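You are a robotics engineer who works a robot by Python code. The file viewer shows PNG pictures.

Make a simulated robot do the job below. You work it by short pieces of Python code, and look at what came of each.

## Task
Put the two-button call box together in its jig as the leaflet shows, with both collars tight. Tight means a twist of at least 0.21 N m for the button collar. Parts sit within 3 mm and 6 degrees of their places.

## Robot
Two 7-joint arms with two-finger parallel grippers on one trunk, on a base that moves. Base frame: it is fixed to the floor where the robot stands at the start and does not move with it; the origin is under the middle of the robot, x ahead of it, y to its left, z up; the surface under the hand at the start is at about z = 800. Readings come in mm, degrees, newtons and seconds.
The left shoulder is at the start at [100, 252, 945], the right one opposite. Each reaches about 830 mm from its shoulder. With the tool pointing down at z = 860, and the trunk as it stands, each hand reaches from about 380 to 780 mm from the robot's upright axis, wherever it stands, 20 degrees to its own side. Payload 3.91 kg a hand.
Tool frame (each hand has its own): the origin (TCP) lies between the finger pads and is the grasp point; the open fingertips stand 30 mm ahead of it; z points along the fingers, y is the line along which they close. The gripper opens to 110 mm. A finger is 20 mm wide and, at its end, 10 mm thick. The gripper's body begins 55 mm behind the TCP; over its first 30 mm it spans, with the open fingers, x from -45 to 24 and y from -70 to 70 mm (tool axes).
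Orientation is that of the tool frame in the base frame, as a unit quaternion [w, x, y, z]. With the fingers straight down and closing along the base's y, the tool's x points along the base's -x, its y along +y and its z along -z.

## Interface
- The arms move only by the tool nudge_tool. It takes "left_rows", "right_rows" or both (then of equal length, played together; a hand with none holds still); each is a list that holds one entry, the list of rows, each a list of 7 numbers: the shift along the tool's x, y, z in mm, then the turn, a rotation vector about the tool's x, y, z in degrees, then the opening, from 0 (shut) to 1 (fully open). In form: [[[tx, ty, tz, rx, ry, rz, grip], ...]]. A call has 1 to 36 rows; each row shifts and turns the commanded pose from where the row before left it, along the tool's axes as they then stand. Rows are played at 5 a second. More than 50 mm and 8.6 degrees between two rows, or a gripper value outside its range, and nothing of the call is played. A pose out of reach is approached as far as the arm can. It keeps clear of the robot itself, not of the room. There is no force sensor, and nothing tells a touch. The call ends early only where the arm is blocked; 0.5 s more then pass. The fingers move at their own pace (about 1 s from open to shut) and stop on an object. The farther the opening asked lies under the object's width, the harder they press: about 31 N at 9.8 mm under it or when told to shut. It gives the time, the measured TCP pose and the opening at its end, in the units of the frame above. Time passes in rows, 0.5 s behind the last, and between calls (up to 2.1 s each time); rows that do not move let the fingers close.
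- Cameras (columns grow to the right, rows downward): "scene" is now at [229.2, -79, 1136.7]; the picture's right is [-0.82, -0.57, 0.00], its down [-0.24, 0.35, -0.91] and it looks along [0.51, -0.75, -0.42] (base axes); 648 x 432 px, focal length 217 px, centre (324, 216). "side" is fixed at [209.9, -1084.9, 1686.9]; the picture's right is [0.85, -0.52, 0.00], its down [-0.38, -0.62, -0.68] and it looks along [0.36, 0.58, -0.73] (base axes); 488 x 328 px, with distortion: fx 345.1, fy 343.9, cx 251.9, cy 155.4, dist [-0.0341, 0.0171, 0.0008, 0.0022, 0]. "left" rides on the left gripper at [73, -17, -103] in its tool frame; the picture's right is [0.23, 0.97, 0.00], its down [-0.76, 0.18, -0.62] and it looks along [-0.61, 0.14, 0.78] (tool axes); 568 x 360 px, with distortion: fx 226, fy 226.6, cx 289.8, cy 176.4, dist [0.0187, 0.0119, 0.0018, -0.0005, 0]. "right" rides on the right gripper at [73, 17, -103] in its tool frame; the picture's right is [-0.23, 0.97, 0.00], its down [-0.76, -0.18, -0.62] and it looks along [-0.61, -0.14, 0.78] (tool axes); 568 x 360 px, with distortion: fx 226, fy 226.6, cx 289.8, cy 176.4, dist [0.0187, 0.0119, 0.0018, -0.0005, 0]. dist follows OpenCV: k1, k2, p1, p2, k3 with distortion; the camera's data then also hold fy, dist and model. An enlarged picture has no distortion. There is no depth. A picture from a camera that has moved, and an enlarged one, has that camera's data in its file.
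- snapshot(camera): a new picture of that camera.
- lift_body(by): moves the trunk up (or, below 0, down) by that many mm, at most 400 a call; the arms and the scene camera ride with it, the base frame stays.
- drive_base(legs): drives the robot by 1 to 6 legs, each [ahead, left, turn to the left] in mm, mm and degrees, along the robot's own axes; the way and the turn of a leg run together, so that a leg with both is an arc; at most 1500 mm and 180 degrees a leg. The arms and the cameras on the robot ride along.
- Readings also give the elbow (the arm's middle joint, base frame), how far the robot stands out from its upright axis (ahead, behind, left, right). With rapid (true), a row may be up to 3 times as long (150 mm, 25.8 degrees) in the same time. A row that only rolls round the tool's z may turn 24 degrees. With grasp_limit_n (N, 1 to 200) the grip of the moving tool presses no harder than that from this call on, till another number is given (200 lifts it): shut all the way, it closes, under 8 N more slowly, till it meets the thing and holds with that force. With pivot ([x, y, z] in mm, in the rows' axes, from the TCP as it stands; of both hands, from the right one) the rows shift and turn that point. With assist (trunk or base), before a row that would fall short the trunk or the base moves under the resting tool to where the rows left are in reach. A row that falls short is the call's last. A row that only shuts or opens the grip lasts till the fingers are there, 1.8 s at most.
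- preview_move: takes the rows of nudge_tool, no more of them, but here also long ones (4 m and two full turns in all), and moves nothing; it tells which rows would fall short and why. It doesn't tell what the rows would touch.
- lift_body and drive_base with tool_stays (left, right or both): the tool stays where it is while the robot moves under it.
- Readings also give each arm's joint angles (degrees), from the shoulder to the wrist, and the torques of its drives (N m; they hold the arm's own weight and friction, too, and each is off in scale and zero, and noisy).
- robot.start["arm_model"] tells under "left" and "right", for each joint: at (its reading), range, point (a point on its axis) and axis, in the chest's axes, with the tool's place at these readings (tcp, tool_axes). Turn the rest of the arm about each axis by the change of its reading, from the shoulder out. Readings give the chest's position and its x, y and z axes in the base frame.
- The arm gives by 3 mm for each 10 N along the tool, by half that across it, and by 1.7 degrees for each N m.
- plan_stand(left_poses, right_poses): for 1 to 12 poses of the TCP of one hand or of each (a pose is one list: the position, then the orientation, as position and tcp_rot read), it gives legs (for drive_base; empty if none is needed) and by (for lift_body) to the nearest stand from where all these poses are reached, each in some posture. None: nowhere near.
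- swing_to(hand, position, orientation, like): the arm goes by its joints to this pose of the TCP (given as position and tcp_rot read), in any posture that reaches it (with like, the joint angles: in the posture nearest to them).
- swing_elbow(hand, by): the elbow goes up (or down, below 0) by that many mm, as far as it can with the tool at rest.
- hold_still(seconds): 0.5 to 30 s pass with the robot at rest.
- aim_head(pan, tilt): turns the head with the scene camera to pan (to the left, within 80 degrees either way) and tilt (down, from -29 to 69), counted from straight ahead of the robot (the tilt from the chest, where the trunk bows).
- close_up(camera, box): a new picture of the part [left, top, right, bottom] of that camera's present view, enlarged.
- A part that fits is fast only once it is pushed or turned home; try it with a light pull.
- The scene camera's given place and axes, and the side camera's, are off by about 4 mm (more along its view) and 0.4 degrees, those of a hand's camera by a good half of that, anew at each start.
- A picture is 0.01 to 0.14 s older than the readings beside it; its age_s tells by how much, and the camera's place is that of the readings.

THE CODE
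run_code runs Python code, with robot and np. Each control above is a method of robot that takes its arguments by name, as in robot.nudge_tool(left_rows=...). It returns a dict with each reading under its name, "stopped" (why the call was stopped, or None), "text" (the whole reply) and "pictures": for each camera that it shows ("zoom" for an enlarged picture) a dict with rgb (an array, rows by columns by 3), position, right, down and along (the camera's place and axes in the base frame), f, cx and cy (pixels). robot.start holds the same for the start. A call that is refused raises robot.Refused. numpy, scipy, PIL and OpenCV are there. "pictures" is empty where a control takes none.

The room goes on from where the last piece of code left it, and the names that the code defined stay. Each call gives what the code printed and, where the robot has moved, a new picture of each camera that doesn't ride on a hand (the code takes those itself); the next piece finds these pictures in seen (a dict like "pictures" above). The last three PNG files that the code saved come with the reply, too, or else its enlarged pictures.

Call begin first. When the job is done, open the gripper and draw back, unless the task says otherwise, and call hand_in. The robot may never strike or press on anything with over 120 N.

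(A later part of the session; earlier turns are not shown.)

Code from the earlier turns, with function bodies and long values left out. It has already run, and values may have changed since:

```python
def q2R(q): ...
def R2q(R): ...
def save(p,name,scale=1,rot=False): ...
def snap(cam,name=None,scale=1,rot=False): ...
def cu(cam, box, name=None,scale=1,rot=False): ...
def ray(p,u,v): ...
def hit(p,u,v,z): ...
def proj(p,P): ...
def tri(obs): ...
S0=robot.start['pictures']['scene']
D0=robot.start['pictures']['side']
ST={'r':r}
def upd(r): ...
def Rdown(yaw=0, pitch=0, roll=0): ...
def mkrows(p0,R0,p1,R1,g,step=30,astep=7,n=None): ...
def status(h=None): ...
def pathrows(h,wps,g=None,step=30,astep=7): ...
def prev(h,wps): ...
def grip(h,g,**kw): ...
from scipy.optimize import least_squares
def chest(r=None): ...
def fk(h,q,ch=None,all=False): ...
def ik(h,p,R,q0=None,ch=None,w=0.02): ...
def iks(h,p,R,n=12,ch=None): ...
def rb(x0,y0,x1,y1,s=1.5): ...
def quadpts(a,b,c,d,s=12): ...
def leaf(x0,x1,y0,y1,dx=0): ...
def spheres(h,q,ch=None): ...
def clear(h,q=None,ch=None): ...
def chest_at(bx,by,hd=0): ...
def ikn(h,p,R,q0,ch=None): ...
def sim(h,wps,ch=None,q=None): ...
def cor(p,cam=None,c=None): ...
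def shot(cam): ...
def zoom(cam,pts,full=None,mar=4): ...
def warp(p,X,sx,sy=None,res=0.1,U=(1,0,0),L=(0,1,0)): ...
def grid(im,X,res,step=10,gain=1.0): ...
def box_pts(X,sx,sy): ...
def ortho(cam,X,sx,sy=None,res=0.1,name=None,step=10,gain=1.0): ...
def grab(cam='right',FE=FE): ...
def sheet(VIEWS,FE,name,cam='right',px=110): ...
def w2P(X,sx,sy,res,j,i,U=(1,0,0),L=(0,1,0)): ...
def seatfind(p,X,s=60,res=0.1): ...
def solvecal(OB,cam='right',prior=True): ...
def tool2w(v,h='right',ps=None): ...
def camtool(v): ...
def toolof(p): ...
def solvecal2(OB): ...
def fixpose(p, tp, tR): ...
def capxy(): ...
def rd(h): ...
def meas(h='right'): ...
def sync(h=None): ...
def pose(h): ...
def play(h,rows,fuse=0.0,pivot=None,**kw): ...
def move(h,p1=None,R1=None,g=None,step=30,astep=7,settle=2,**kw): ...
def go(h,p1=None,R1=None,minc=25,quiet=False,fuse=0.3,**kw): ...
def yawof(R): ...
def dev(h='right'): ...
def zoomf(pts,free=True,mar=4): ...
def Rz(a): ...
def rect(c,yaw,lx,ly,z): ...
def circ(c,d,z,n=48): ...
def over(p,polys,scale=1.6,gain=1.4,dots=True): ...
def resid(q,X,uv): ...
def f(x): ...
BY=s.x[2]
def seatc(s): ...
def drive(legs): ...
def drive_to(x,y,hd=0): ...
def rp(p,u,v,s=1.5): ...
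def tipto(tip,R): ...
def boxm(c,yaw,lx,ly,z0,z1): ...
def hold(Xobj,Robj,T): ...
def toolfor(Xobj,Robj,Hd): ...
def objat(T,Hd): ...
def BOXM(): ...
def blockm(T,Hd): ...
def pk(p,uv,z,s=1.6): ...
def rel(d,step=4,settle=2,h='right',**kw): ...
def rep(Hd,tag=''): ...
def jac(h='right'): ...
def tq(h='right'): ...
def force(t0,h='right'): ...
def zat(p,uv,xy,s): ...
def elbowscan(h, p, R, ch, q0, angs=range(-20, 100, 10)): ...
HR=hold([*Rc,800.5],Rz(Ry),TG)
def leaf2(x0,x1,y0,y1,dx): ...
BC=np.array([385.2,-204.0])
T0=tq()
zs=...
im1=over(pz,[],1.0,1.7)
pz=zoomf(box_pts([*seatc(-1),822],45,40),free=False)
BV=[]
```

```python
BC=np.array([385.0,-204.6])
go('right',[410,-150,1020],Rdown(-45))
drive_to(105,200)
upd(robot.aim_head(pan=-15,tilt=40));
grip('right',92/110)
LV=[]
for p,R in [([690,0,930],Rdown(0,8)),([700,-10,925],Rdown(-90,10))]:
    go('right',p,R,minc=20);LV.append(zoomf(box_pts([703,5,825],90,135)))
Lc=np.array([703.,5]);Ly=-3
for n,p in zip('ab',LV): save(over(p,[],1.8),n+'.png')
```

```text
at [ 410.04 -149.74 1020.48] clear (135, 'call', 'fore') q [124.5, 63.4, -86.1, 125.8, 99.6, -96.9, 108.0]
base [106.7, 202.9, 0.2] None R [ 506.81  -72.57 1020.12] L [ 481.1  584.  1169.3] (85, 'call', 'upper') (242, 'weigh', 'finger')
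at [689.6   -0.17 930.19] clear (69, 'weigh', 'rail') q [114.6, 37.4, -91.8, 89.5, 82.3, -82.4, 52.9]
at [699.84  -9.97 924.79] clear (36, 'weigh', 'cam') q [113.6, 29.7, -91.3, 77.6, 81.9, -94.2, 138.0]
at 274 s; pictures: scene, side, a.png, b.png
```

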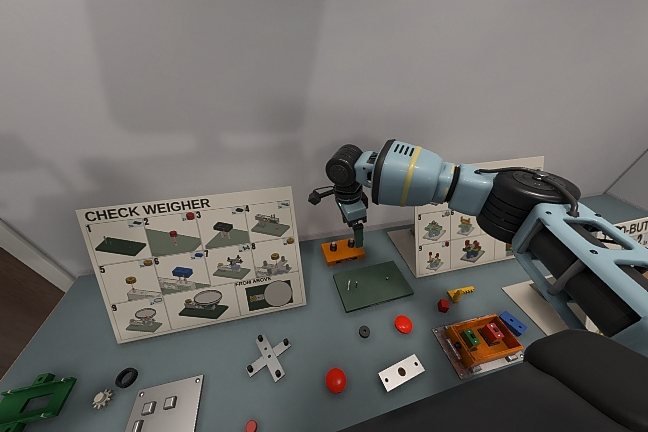

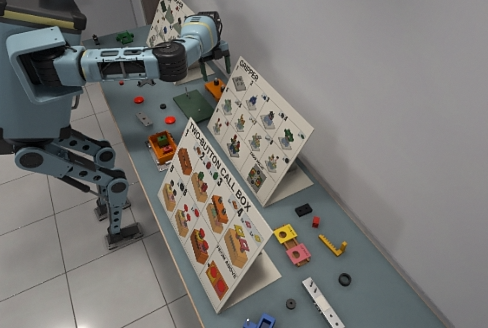

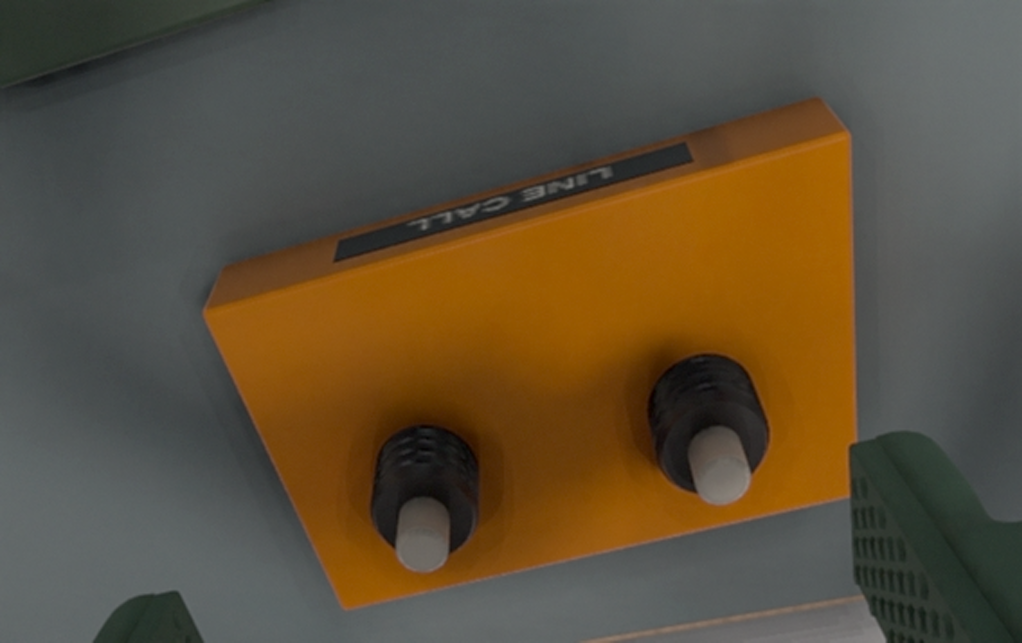

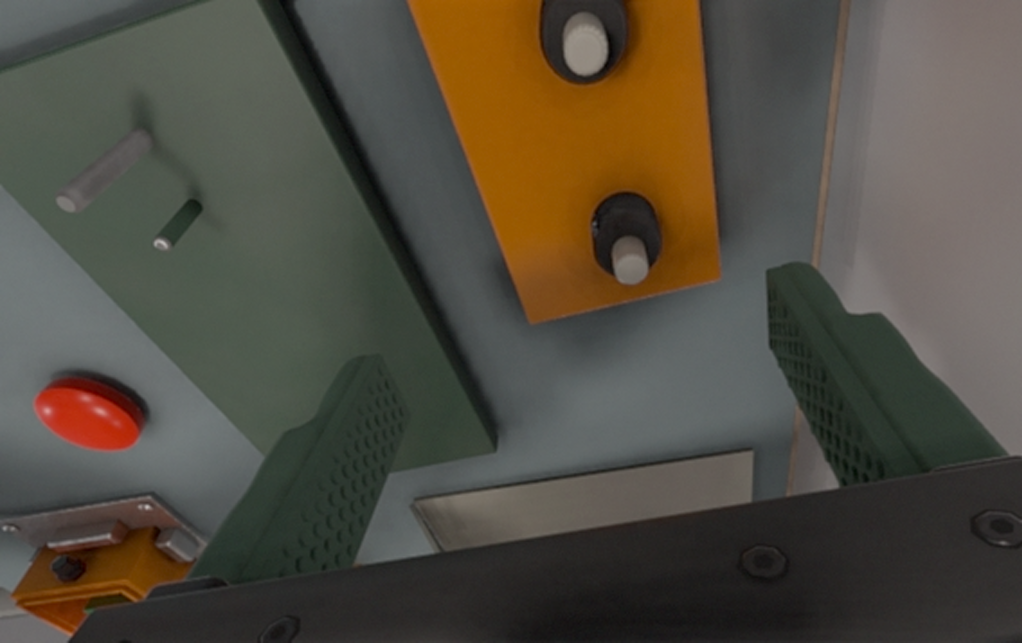

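```python
def f(x):
    c=x[:2];yw=x[2];top=rect(c,yw,x[3],x[4],x[5]);bot=rect(c,yw,x[3],x[4],x[6])
    st=lambda s:np.r_[c+(Rz(yw)@np.array([x[7],x[8]*s,0]))[:2],x[9]]
    dv=x[10:].reshape(2,3);out=[]
    for i,X,uv in [(0,top[2],(204,313)),(0,top[3],(850,135)),(0,top[1],(344,609)),(0,bot[2],(223,267)),(0,bot[3],(820,97)),(1,top[1],(721,279)),(1,top[2],(531,324)),(0,st(-1),(422,548)),(0,st(1),(722,482)),(1,st(-1),(631,268)),(1,st(1),(586,53))]:
        out+=list(resid(LV[i],X+dv[i],(np.array(uv)+.5)/1.8)/0.25)
    return np.r_[out,dv.ravel()/0.4,(x[6]-800.3)/0.5]
s=least_squares(f,np.r_[703,5,-3,72,120,822,800,6,29,852,np.zeros(6)]);print(s.x,f(s.x).std()*.25)
Lc=s.x[:2].copy();Ly=s.x[2]
def lidm(X,Ro,hb=16,hl=None):
    hl=hl or LH
    m=[rect([0,0],0,71.8,119.7,0),rect([0,0],0,71.8,119.7,hl)]+[np.vstack([circ([6,29*k],22,hl,24),circ([6,29*k],22,hl+hb,24),circ([6,29*k],10,SH,12)]) for k in(1,-1)]
    return [np.array(X)+P@Ro.T for P in m]
LH=s.x[5]-s.x[6];SH=s.x[9]-s.x[6];Lz=s.x[6]
save(over(LV[0],lidm([*Lc,Lz],Rz(Ly)),1.6),'a.png')
R=Rdown(Ly-90,10);print(sim('right',[(tipto([*Lc,870],R),R),(tipto([*Lc,805],R),R)]))
```

```text
[710.17   5.46   1.04  72.11 119.29 822.43 800.28   5.72  28.65 852.03  -0.09   0.14   0.1    0.09  -0.14  -0.11] 0.13846318296970092
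((27, 'wall', 'rail'), np.float64(0.0), array([106.,  24., -95.,  69.,  77., -86., 136.]))
at 274 s; pictures: a.png
```

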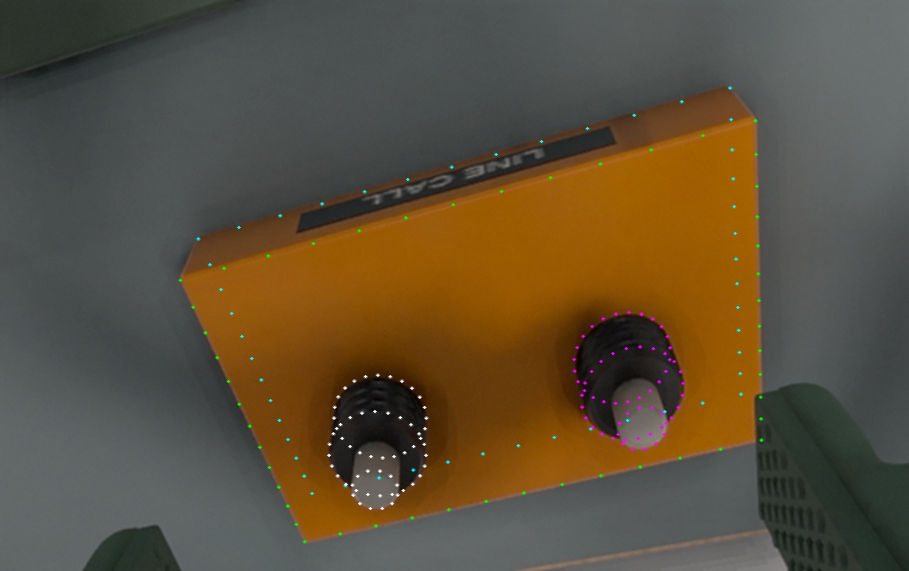

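```python
print(pk(LV[1],(497,450),800,1.8),pk(LV[1],(290,0),800,1.8))
grip('right',86/110)
R=Rdown(Ly-90,8)
go('right',tipto([Lc[0],Lc[1]-1,862],R),R,minc=18,step=15)
go('right',tipto([Lc[0],Lc[1]-1,830],R),R,minc=18,step=10)
pz=zoomf(box_pts([*Lc,815],110,130));save(over(pz,lidm([*Lc,Lz],Rz(Ly)),1.6),'a.png')
```

```text
[ 630.44 -142.5   800.  ] [635.32  52.62 800.  ]
at [709.84   8.66 891.86] clear (27, 'wall', 'rail') q [110.2, 26.3, -91.3, 73.1, 80.1, -90.5, 136.6]
at [709.94   8.62 859.77] clear (26, 'wall', 'rail') q [107.1, 25.4, -91.6, 70.9, 78.4, -88.0, 135.8]
at 277 s; pictures: scene, side, a.png
```

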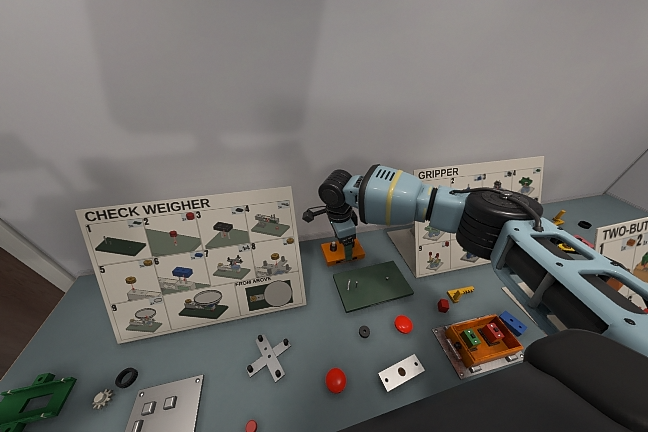

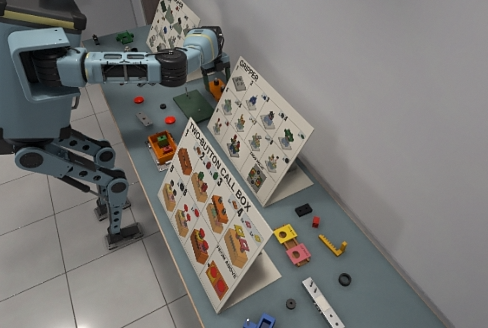

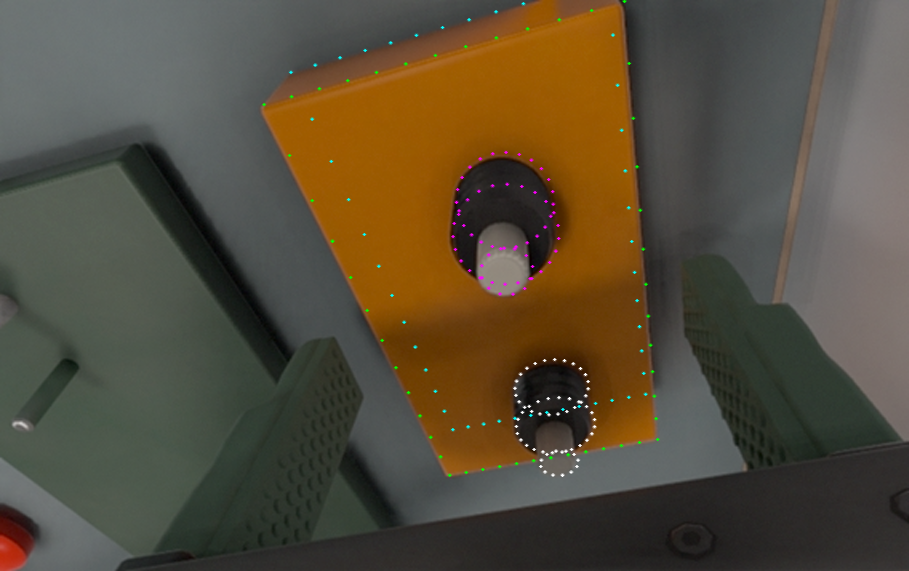

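```python
Lc=Lc+[-0.4,-0.5]
go('right',tipto([Lc[0],Lc[1]-1,805.5],R),R,minc=18,step=8)
r=grip('right',0,grasp_limit_n=20);r=grip('right',0,grasp_limit_n=200);print(r['right_opening'],dev())
pg=zoomf(box_pts([*Lc,815],90,130));TG=pg['tool']
HL=hold([*Lc,Lz],Rz(Ly),TG);print(HL)
p,R=pose('right');go('right',p+[0,0,30],R,minc=18,step=8)
pz=zoomf(objat(pose('right'),HL)[0]+box_pts([0,0,15],80,130));save(over(pz,lidm(*objat(pz['tool'],HL)),1.8),'a.png')
```

```text
at [709.87   7.97 835.22] clear (26, 'wall', 'rail') q [104.8, 24.8, -92.0, 69.1, 76.9, -85.8, 135.1]
72.4 (array([ 0.25, -0.25,  0.01]), array([ 0.34,  0.06, -0.21]))
(array([ 1.84, -0.25, 35.01]), array([[ 0.  ,  0.99, -0.13],
       [ 1.  , -0.  , -0.  ],
       [-0.  , -0.13, -0.99]]))
at [709.92   7.74 865.07] clear (26, 'wall', 'rail') q [107.9, 26.0, -91.8, 71.5, 79.2, -87.9, 135.8]
at 281 s; pictures: scene, side, a.png
```

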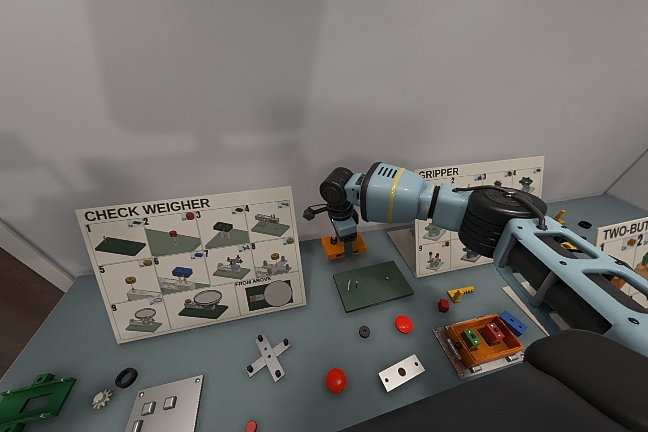

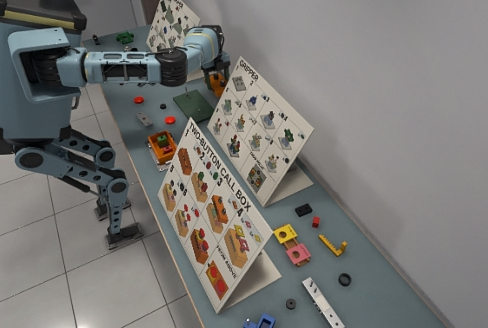

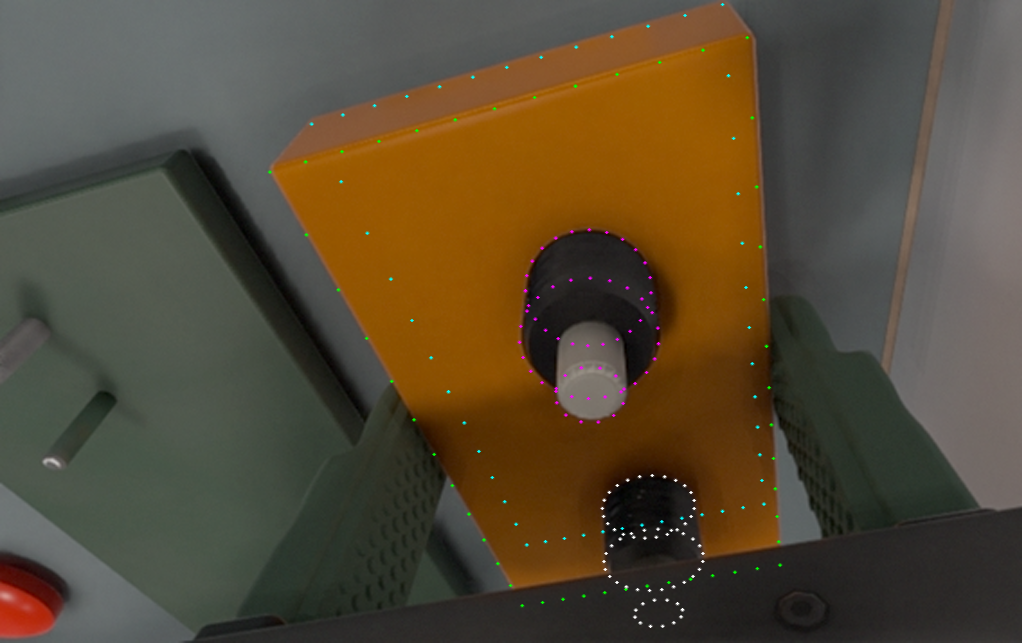

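```python
HL=(HL[0]+HL[1]@np.array([0.4,0.3,0]),HL[1])
p,R=pose('right');go('right',[700,-10,930],R,minc=18,step=15)
go('right',[600,-20,990],R);go('right',[500,-90,990],R)
drive_to(10,130)
upd(robot.aim_head(pan=-35,tilt=45));
go('right',*toolfor([*BC,900],Rz(BY),HL))
go('right',*toolfor([*BC,862],Rz(BY),HL),step=10)
pz=zoomf(box_pts([BC[0],BC[1]+40,845],90,60),mar=8);save(over(pz,lidm(*objat(pz['tool'],HL))[:2]+[rect(BC,BY,71.7,119.6,841.1),rect(BC,BY,71.7,119.6,806)],1.8),'a.png')
zs=zoom('scene',box_pts([*BC,850],100,150));save(zs,'b.png',1.4)
```

```text
at [699.9  -10.21 930.16] clear (37, 'wall', 'rail') q [114.2, 30.5, -90.4, 78.0, 83.0, -94.0, 136.7]
at [599.88 -20.   989.84] clear (82, 'call', 'upper') q [119.0, 43.0, -86.9, 105.6, 89.3, -101.2, 151.5]
at [500.16 -89.99 989.77] clear (69, 'call', 'upper') q [117.6, 62.8, -84.7, 128.2, 91.1, -102.1, 154.4]
base [9.0, 131.5, 0.4] None R [ 403.26 -165.17  989.08] L [ 385.7  510.1 1168.3] (123, 'call', 'fore') (320, 'weigh', 'finger')
at [ 385.04 -201.67  934.93] clear (114, 'call', 'fore') q [110.6, 71.0, -87.6, 131.0, 83.1, -95.9, 152.1]
at [ 384.83 -201.71  896.89] clear (103, 'call', 'fore') q [105.8, 70.7, -89.8, 130.1, 77.6, -91.8, 152.2]
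at 292 s; pictures: scene, side, a.png, b.png
```

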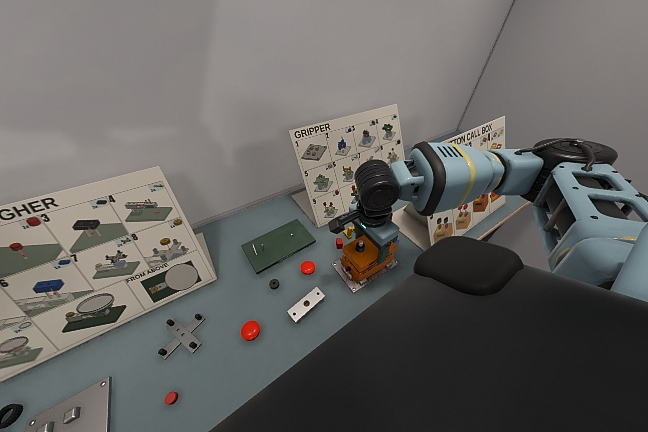

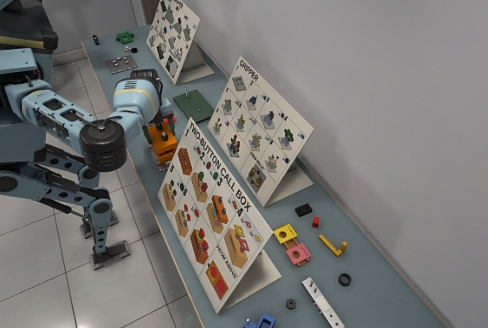

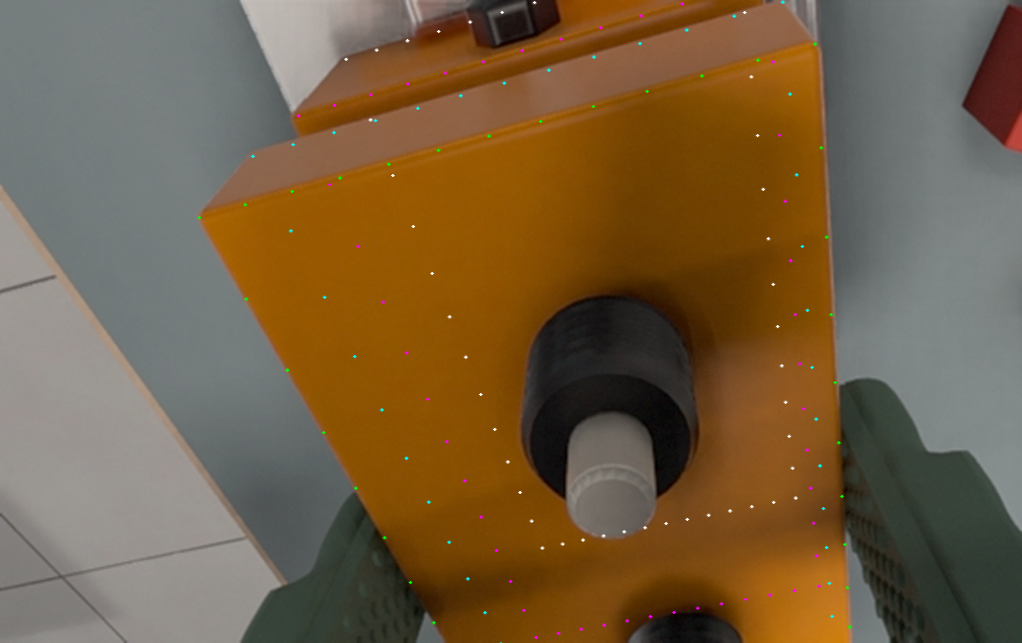

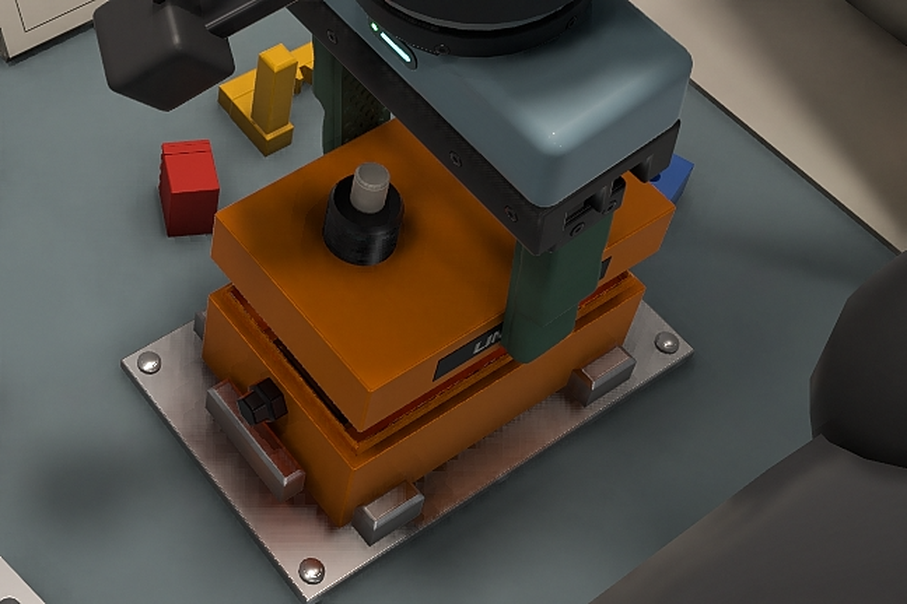

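```python
go('right',*toolfor([BC[0]-0.6,BC[1],847.5],Rz(BY),HL),step=4);T0=tq()
pz=zoomf(box_pts([BC[0],BC[1]+55,835],90,40),mar=6);save(over(pz,[],1.8),'a.png');print(objat(pz['tool'],HL)[0])
zs=zoom('scene',box_pts([*BC,840],80,125),mar=0);save(zs,'b.png',1.6)
```

```text
at [ 384.64 -201.99  882.72] clear (98, 'call', 'fore') q [104.0, 70.4, -90.6, 129.5, 75.5, -90.2, 152.3]
[ 384.9  -204.51  848.21]
at 293 s; pictures: scene, side, a.png, b.png
```

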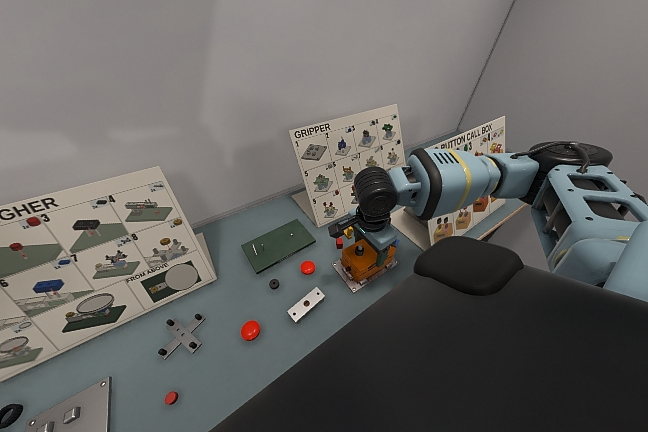

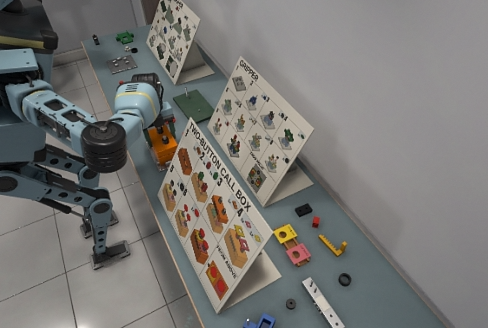

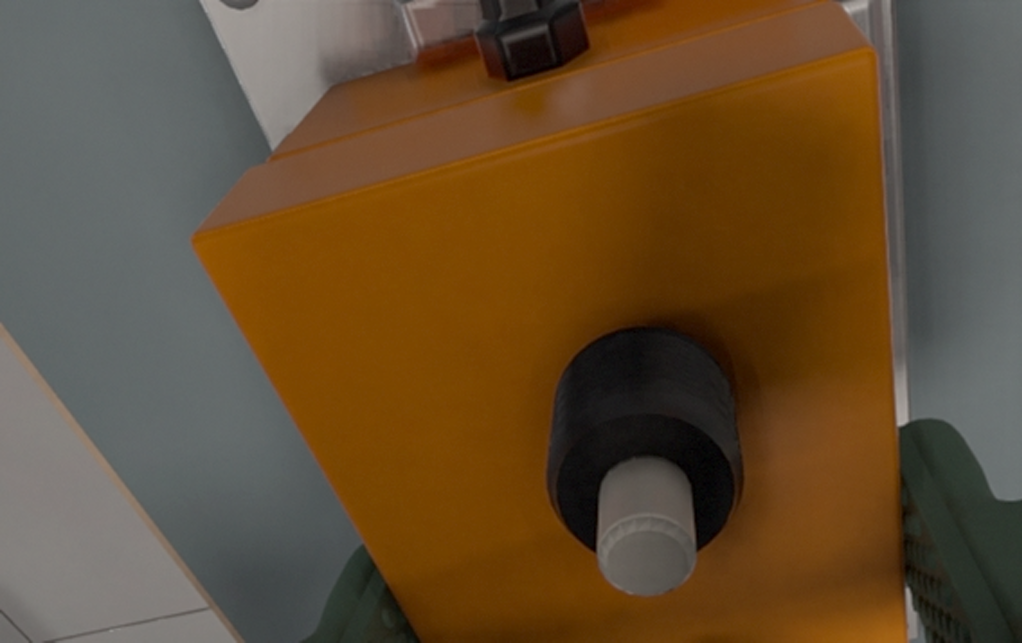

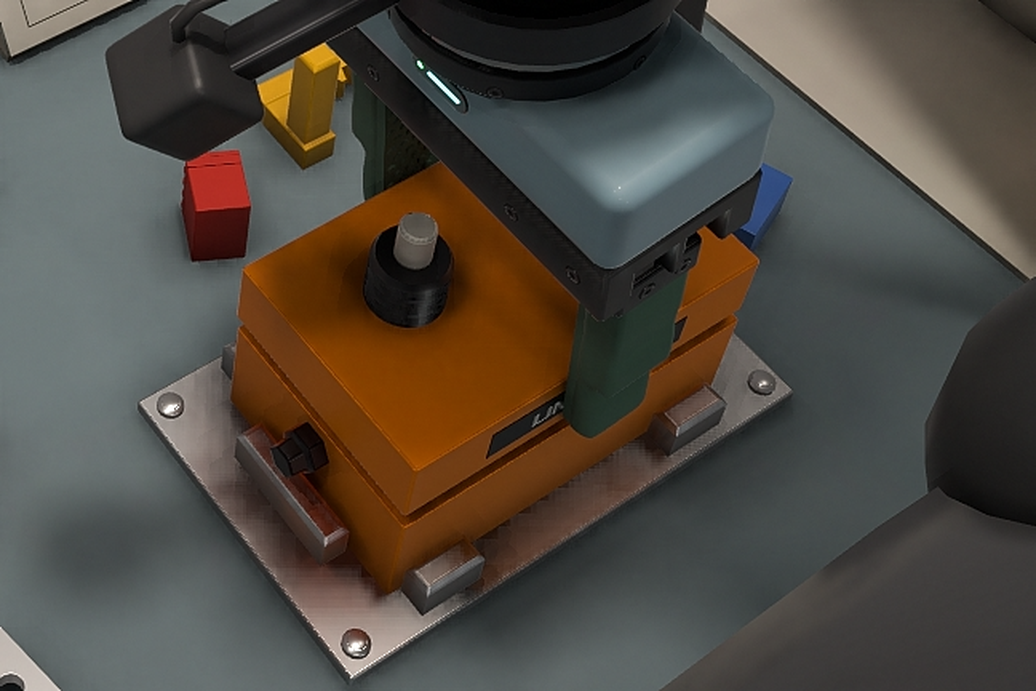

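```python
zl=objat(pz['tool'],HL)[0][2]
print('lid',pk(pz,(248,168),zl,1.8),pk(pz,(192,238),zl+22.1,1.8),pk(pz,(877,50),zl+22.1,1.8))
print('box',pk(pz,(266,160),841.1,1.8),pk(pz,(331,86),806,1.8),'edge',pk(pz,(500,93),841.1,1.8),pk(pz,(780,10),841.1,1.8))
print('model',rect(BC,BY,71.7,119.6,0)[[3,0]])
```

```text
lid [ 351.06 -143.01  848.21] [ 351.33 -143.3   870.31] [ 423.21 -145.99  870.31]
box [ 350.66 -144.1   841.1 ] [ 351.18 -144.04  806.  ] edge [ 382.35 -145.25  841.1 ] [ 417.12 -146.24  841.1 ]
model [[ 351.43 -143.49    0.  ]
 [ 423.08 -146.19    0.  ]]
at 293 s; pictures: none, as the robot has not moved
```

```python
rel([-0.3,-0.7,0]);T0=tq()
for i in range(5):
    rel([0,0,-2],step=1);F=force(T0);d,a=dev();z=objat(pose('right'),HL)[0][2];print(z.round(1),(z+d[2]).round(1),d[:2],a,F)
    if F[2]<-5: break
zs=zoom('scene',box_pts([*BC,840],80,125),mar=0);save(zs,'b.png',1.4)
```

```text
845.8 844.8 [ 0.44 -0.06] [-0.06  0.02 -0.35] [-0.44  0.39  1.06]
843.8 844.2 [-0.2   0.38] [-0.01  0.02 -0.39] [-0.54  0.08  1.14]
841.8 842.4 [0.29 0.15] [-0.25  0.07 -0.41] [-0.45  0.48 -1.2 ]
839.8 842.3 [0.3 0.2] [-0.31  0.08 -0.41] [ 0.24  1.04 -6.93]
at 298 s; pictures: scene, side, b.png
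```

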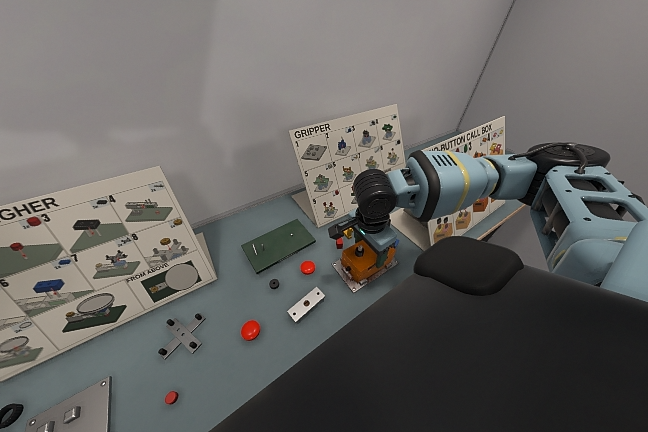

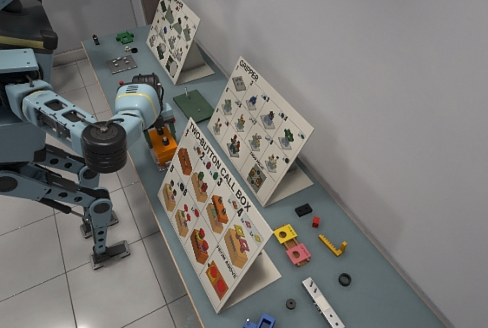

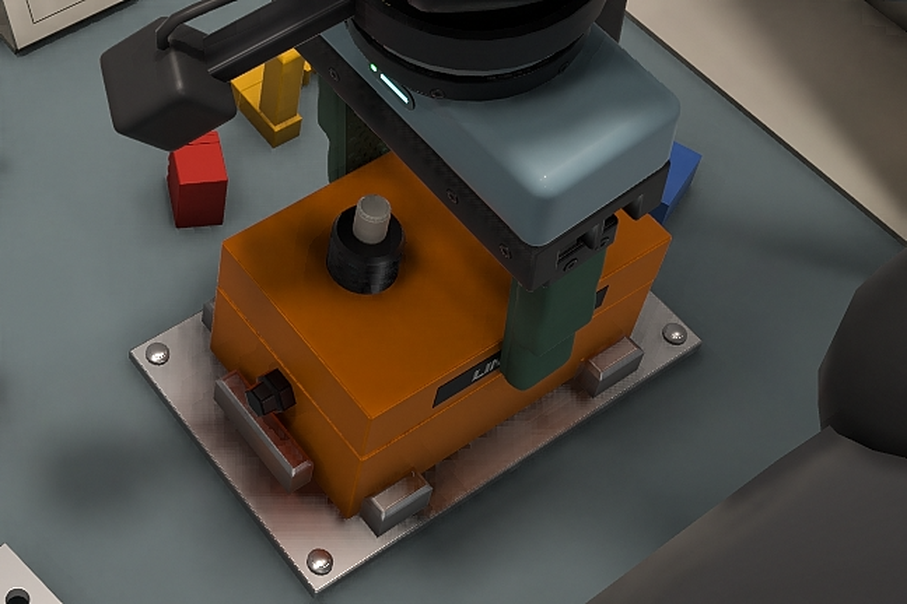

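```python
for i in range(8):
    rel([0,0,-2],step=1);F=force(T0);d,a=dev();z=objat(pose('right'),HL)[0][2];print(z.round(1),(z+d[2]).round(1),d[:2],a,F,tq()[4:])
    if F[2]<-33: break
z=objat(pose('right'),HL)[0][2];rel([0,0,841.8-z],step=3);print(force(T0))
z1=zoom('scene',box_pts([*BC,835],80,125),mar=0)
rel([0,0,3.8],step=1);print(force(T0),dev())
z2=zoom('scene',box_pts([*BC,835],80,125),mar=0)
save(np.hstack([z1['rgb'][150:,100:450],z2['rgb'][150:,100:450]]),'b.png',1.6)
rel([0,0,-5.5],step=1);print(force(T0));rel([0,0,1.5],step=1);print(force(T0))
```

```text
837.8 842.3 [0.3  0.25] [-0.31  0.07 -0.41] [ 0.74  1.24 -9.57] [ 0.04  0.53 -0.03]
835.8 842.4 [0.32 0.26] [-0.3   0.04 -0.41] [  0.47   0.42 -16.05] [0.02 0.44 0.  ]
833.8 842.3 [0.28 0.25] [-0.3   0.04 -0.4 ] [  1.03   1.16 -20.83] [ 0.06  0.8  -0.01]
831.8 842.3 [0.29 0.3 ] [-0.31  0.03 -0.4 ] [  1.93   2.42 -26.92] [ 0.11  1.17 -0.02]
829.8 842.3 [0.39 0.35] [-0.31  0.02 -0.4 ] [  2.46   3.3  -31.28] [0.07 1.43 0.  ]
827.8 842.1 [-0.27  0.54] [-0.4  -0.12 -0.44] [  2.71   3.39 -35.64] [0.14 1.74 0.02]
[-1.31 -2.08 -2.46]
[-0.4  -0.52  3.63] (array([ 0.09,  0.18, -2.16]), array([ 0.13, -0.25, -0.3 ]))
[-0.82 -2.11 -5.01]
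[-1.2  -2.28 -2.54]
at 309 s; pictures: scene, side, b.png
```

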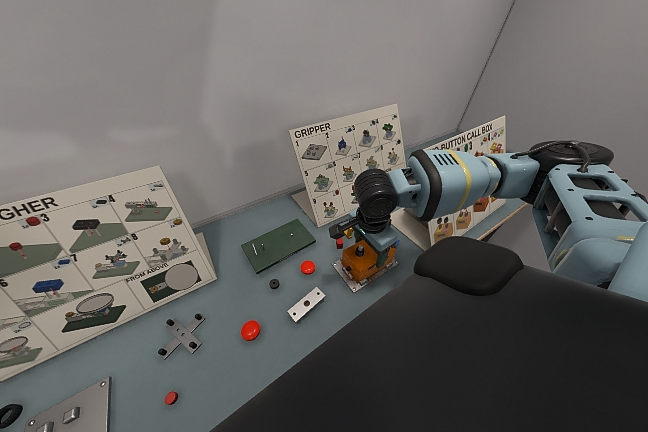

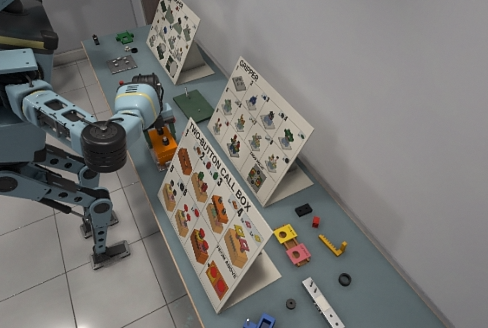

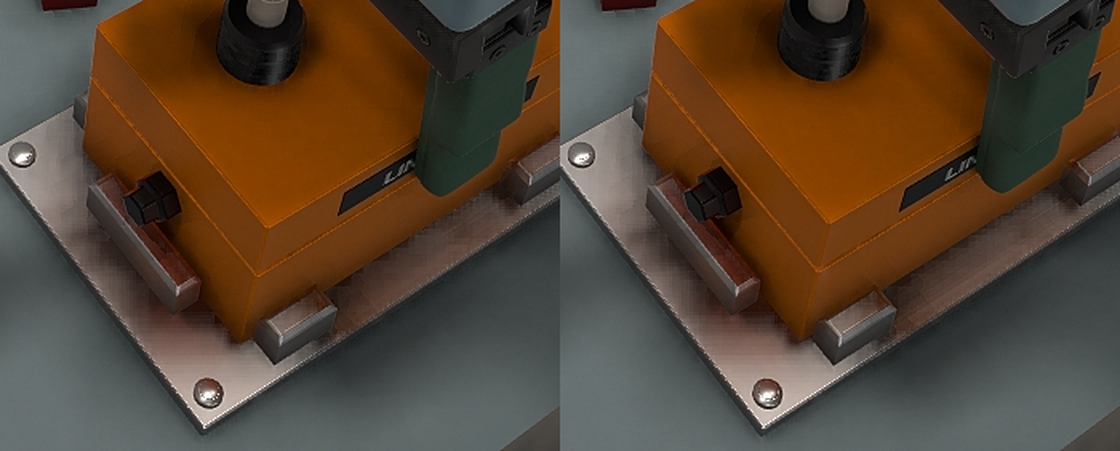

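```python
grip('right',90/110);rel([0,0,25],step=6);rel([0,0,40],step=15,fuse=0.3)
go('right',[385,-195,950],Rdown(-90,5))
BV=[zoomf(box_pts([386,-204,863],85,130))]
go('right',[385,-204,950],Rdown(0,5))
BV.append(zoomf(box_pts([386,-204,863],85,130)))
for n,p in zip('ab',BV): save(over(p,lidm([*BC,841.3],Rz(BY))[1:],1.6),n+'.png')
go('right',[365,-204,925],Rdown(0,30))
pz=zoomf(box_pts([391,-175,878],30,30));save(over(pz,[],1.4,2.0),'c.png')
```

```text
at [ 384.86 -195.26  950.17] clear (120, 'call', 'fore') q [111.3, 72.1, -84.7, 131.5, 86.4, -95.6, 149.4]
at [ 384.57 -204.08  949.77] clear (99, 'call', 'rail') q [114.0, 78.2, -87.8, 133.7, 85.5, -87.2, 55.8]
Traceback (most recent call last):
  File "code74", line 8, in <module>
    go('right',[365,-204,925],Rdown(0,30))
    ~~^^^^^^^^^^^^^^^^^^^^^^^^^^^^^^^^^^^^
  File "code28", line 36, in go
    raise Exception(f'not moved: {w} {e} {q} {t}')
Exception: not moved: (89, 'call', 'rail') 26.2 [111.  90. -96. 144.  61. -67.  59.] right hand would fall short: row 2, 3 (row 2: joint 4 at its end (1 is at the shoulder); short by 4.0 mm and 3.0 degrees; the last pose is in reach with the trunk moved by 50.0 mm; with assist the robot looks for a place from which the rows are in reach)
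at 316 s; pictures: scene, side, a.png, b.png
```

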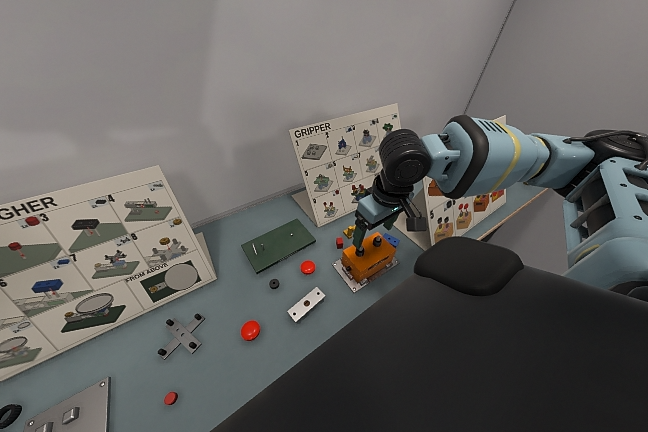

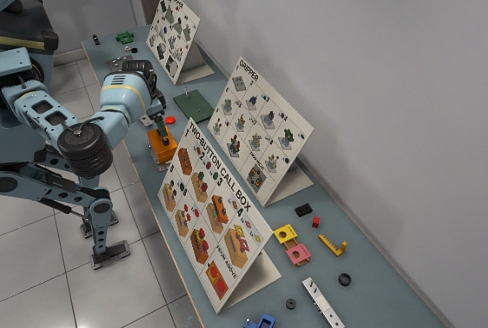

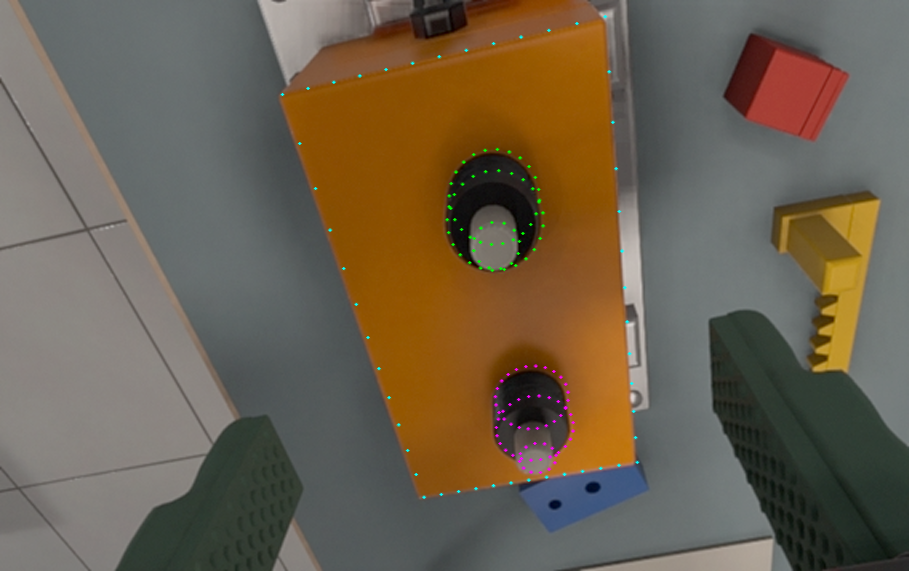

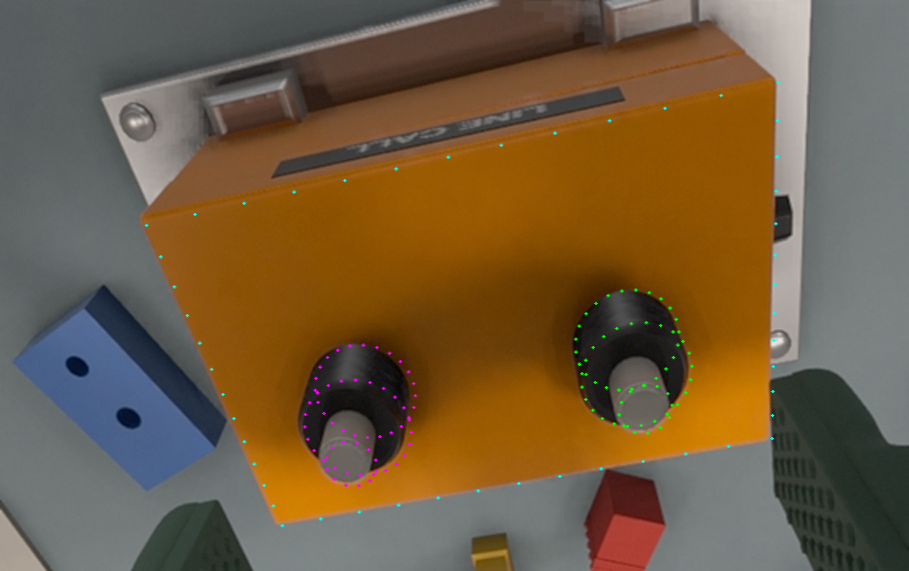

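```python
BC=np.array([384.4,-205.2]);BY=-2.3
def travel():
    b=ST['r']['robot x, y, heading'];p,R=pose('right')
    go('right',[p[0]+15,p[1]+30,1080],Rdown(0,10),quiet=True)
    go('right',[b[0]+425,b[1]-185,1175],Rdown(0,14))
travel()
drive_to(15,-580)
drive_to(100,-600)
upd(robot.aim_head(pan=-20,tilt=40));
go('right',[600,-790,1150],Rdown(0,10))
go('right',[590,-780,1030],Rdown(87,0))
print(ST['r']['right_elbow'],clear('right'))
print(sim('right',[([560,-760,940],Rdown(86)),([556,-700,900],Rdown(86)),([556,-700,840],Rdown(86))]))
```

```text
at [ 433.87  -53.86 1175.08] clear (171, 'call', 'upper') q [138.7, 44.4, -76.6, 116.6, 104.9, -104.1, 74.9]
base [9.0, -577.4, -0.4] None R [ 434.3  -764.4  1174.54] L [ 387.8 -199.8 1169. ] (79, 'call', 'finger') (153, 'call', 'finger')
base [98.9, -600.5, 0.6] None R [ 527.34 -783.92 1174.9 ] L [ 475.9 -217.6 1169.3] (103, 'rwall', 'upper') (133, 'call', 'finger')
at [ 599.67 -790.03 1150.02] clear (122, 'rwall', 'upper') q [135.3, 40.6, -83.1, 102.3, 100.1, -101.2, 63.6]
at [ 589.87 -779.88 1030.22] clear (79, 'call', 'rail') q [122.3, 40.3, -84.4, 104.8, 96.9, -98.0, -21.8]
[436.5, -1041.8, 1172.4] [(79, 'call', 'rail'), (115, 'wall', 'rail')]
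((21, 'call', 'fore'), np.float64(0.0), array([105.,  30., -96., 106.,  77., -82.,  -8.]))
at 335 s; pictures: scene, side
```

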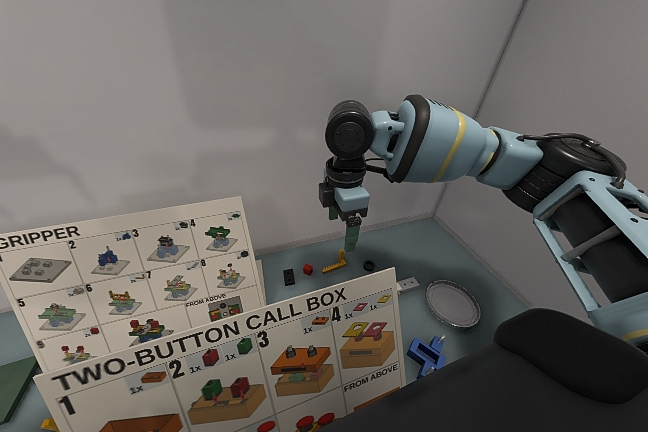

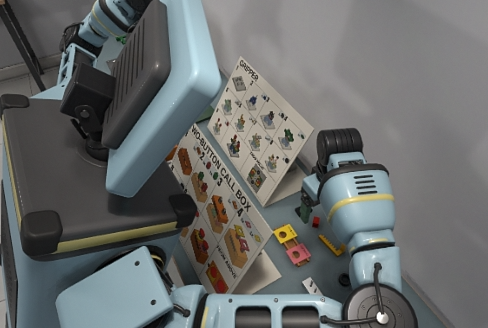

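```python
print(tri([(seen['scene'],395.5,267.5),(D0,271.3,230.3)]),tri([(seen['scene'],395.5,267.5),(S0,398,143)]))
r=upd(robot.swing_elbow(hand='right',by=60));sync('right');print(r['right_elbow'],r['right_joint angles'],r['stopped'])
grip('right',75/110)
go('right',[570,-790,940],Rdown(86.5))
PV=[zoomf(box_pts([555,-735,812],70,130))]
go('right',[560,-735,900],Rdown(86.5))
PV.append(zoomf(box_pts([555,-735,812],70,130)))
X=[555,-735,812]
save(np.vstack([grid(warp(p,X,76,140,0.15),X,0.15,10,1.5) for p in PV]),'b.png')
print(ST['r']['right_elbow'],clear('right'))
```

```text
(array([ 438.33, -790.1 , 1066.77]), [1.48, 1.48]) (array([ 443.44, -795.31, 1058.65]), [1.03, 1.03])
[423.9, -1038.3, 1239.3] [137.8, 39.5, -104.2, 104.9, 105.8, -85.6, -24.1] None
at [ 569.86 -790.04  940.16] clear (65, 'call', 'body') q [130.4, 42.5, -109.3, 111.7, 96.1, -77.3, -19.1]
at [ 560.01 -735.09  899.76] clear (45, 'call', 'rail') q [124.6, 33.5, -110.4, 109.8, 91.6, -73.0, -11.1]
[452.5, -1009.5, 1177.2] [(45, 'call', 'rail'), (118, 'grip', 'body')]
at 339 s; pictures: scene, side, b.png
```

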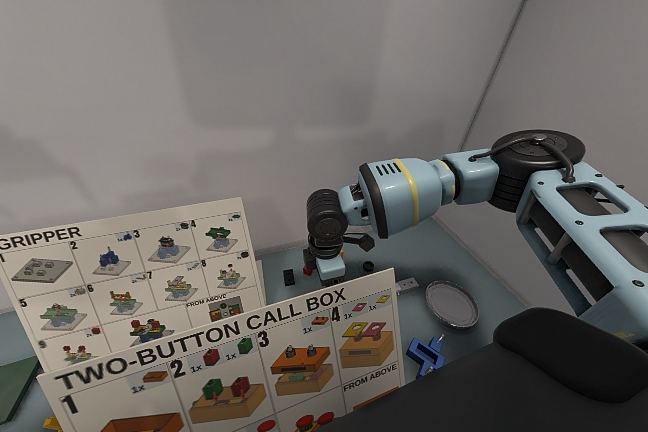

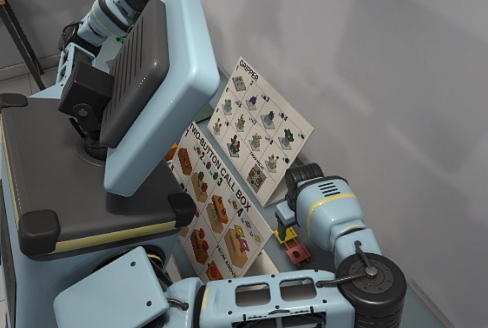

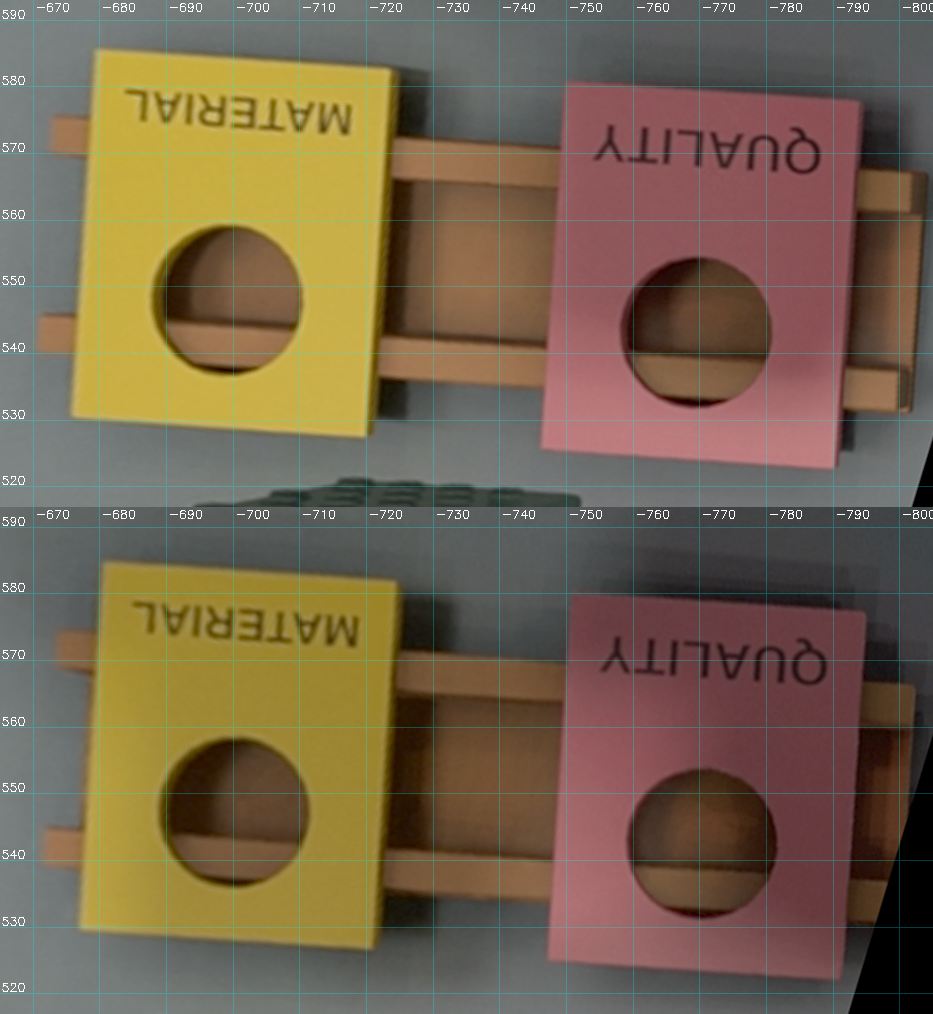

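```python
go('right',[562,-845,895],Rdown(86.5,12))
pz=zoomf(box_pts([550,-790,806],62,30));save(over(pz,[],1.8,1.6),'a.png')
PV.append(zoomf(box_pts([552,-770,812],64,56)))
X=[552,-770,812];save(grid(warp(PV[-1],X,70,60,0.12),X,0.12,10,1.5),'b.png')
```

```text
at [ 562.09 -844.59  894.91] clear (51, 'rwall', 'upper') q [122.6, 57.2, -109.7, 113.4, 94.5, -65.1, -32.3]
at 340 s; pictures: scene, side, a.png, b.png
```

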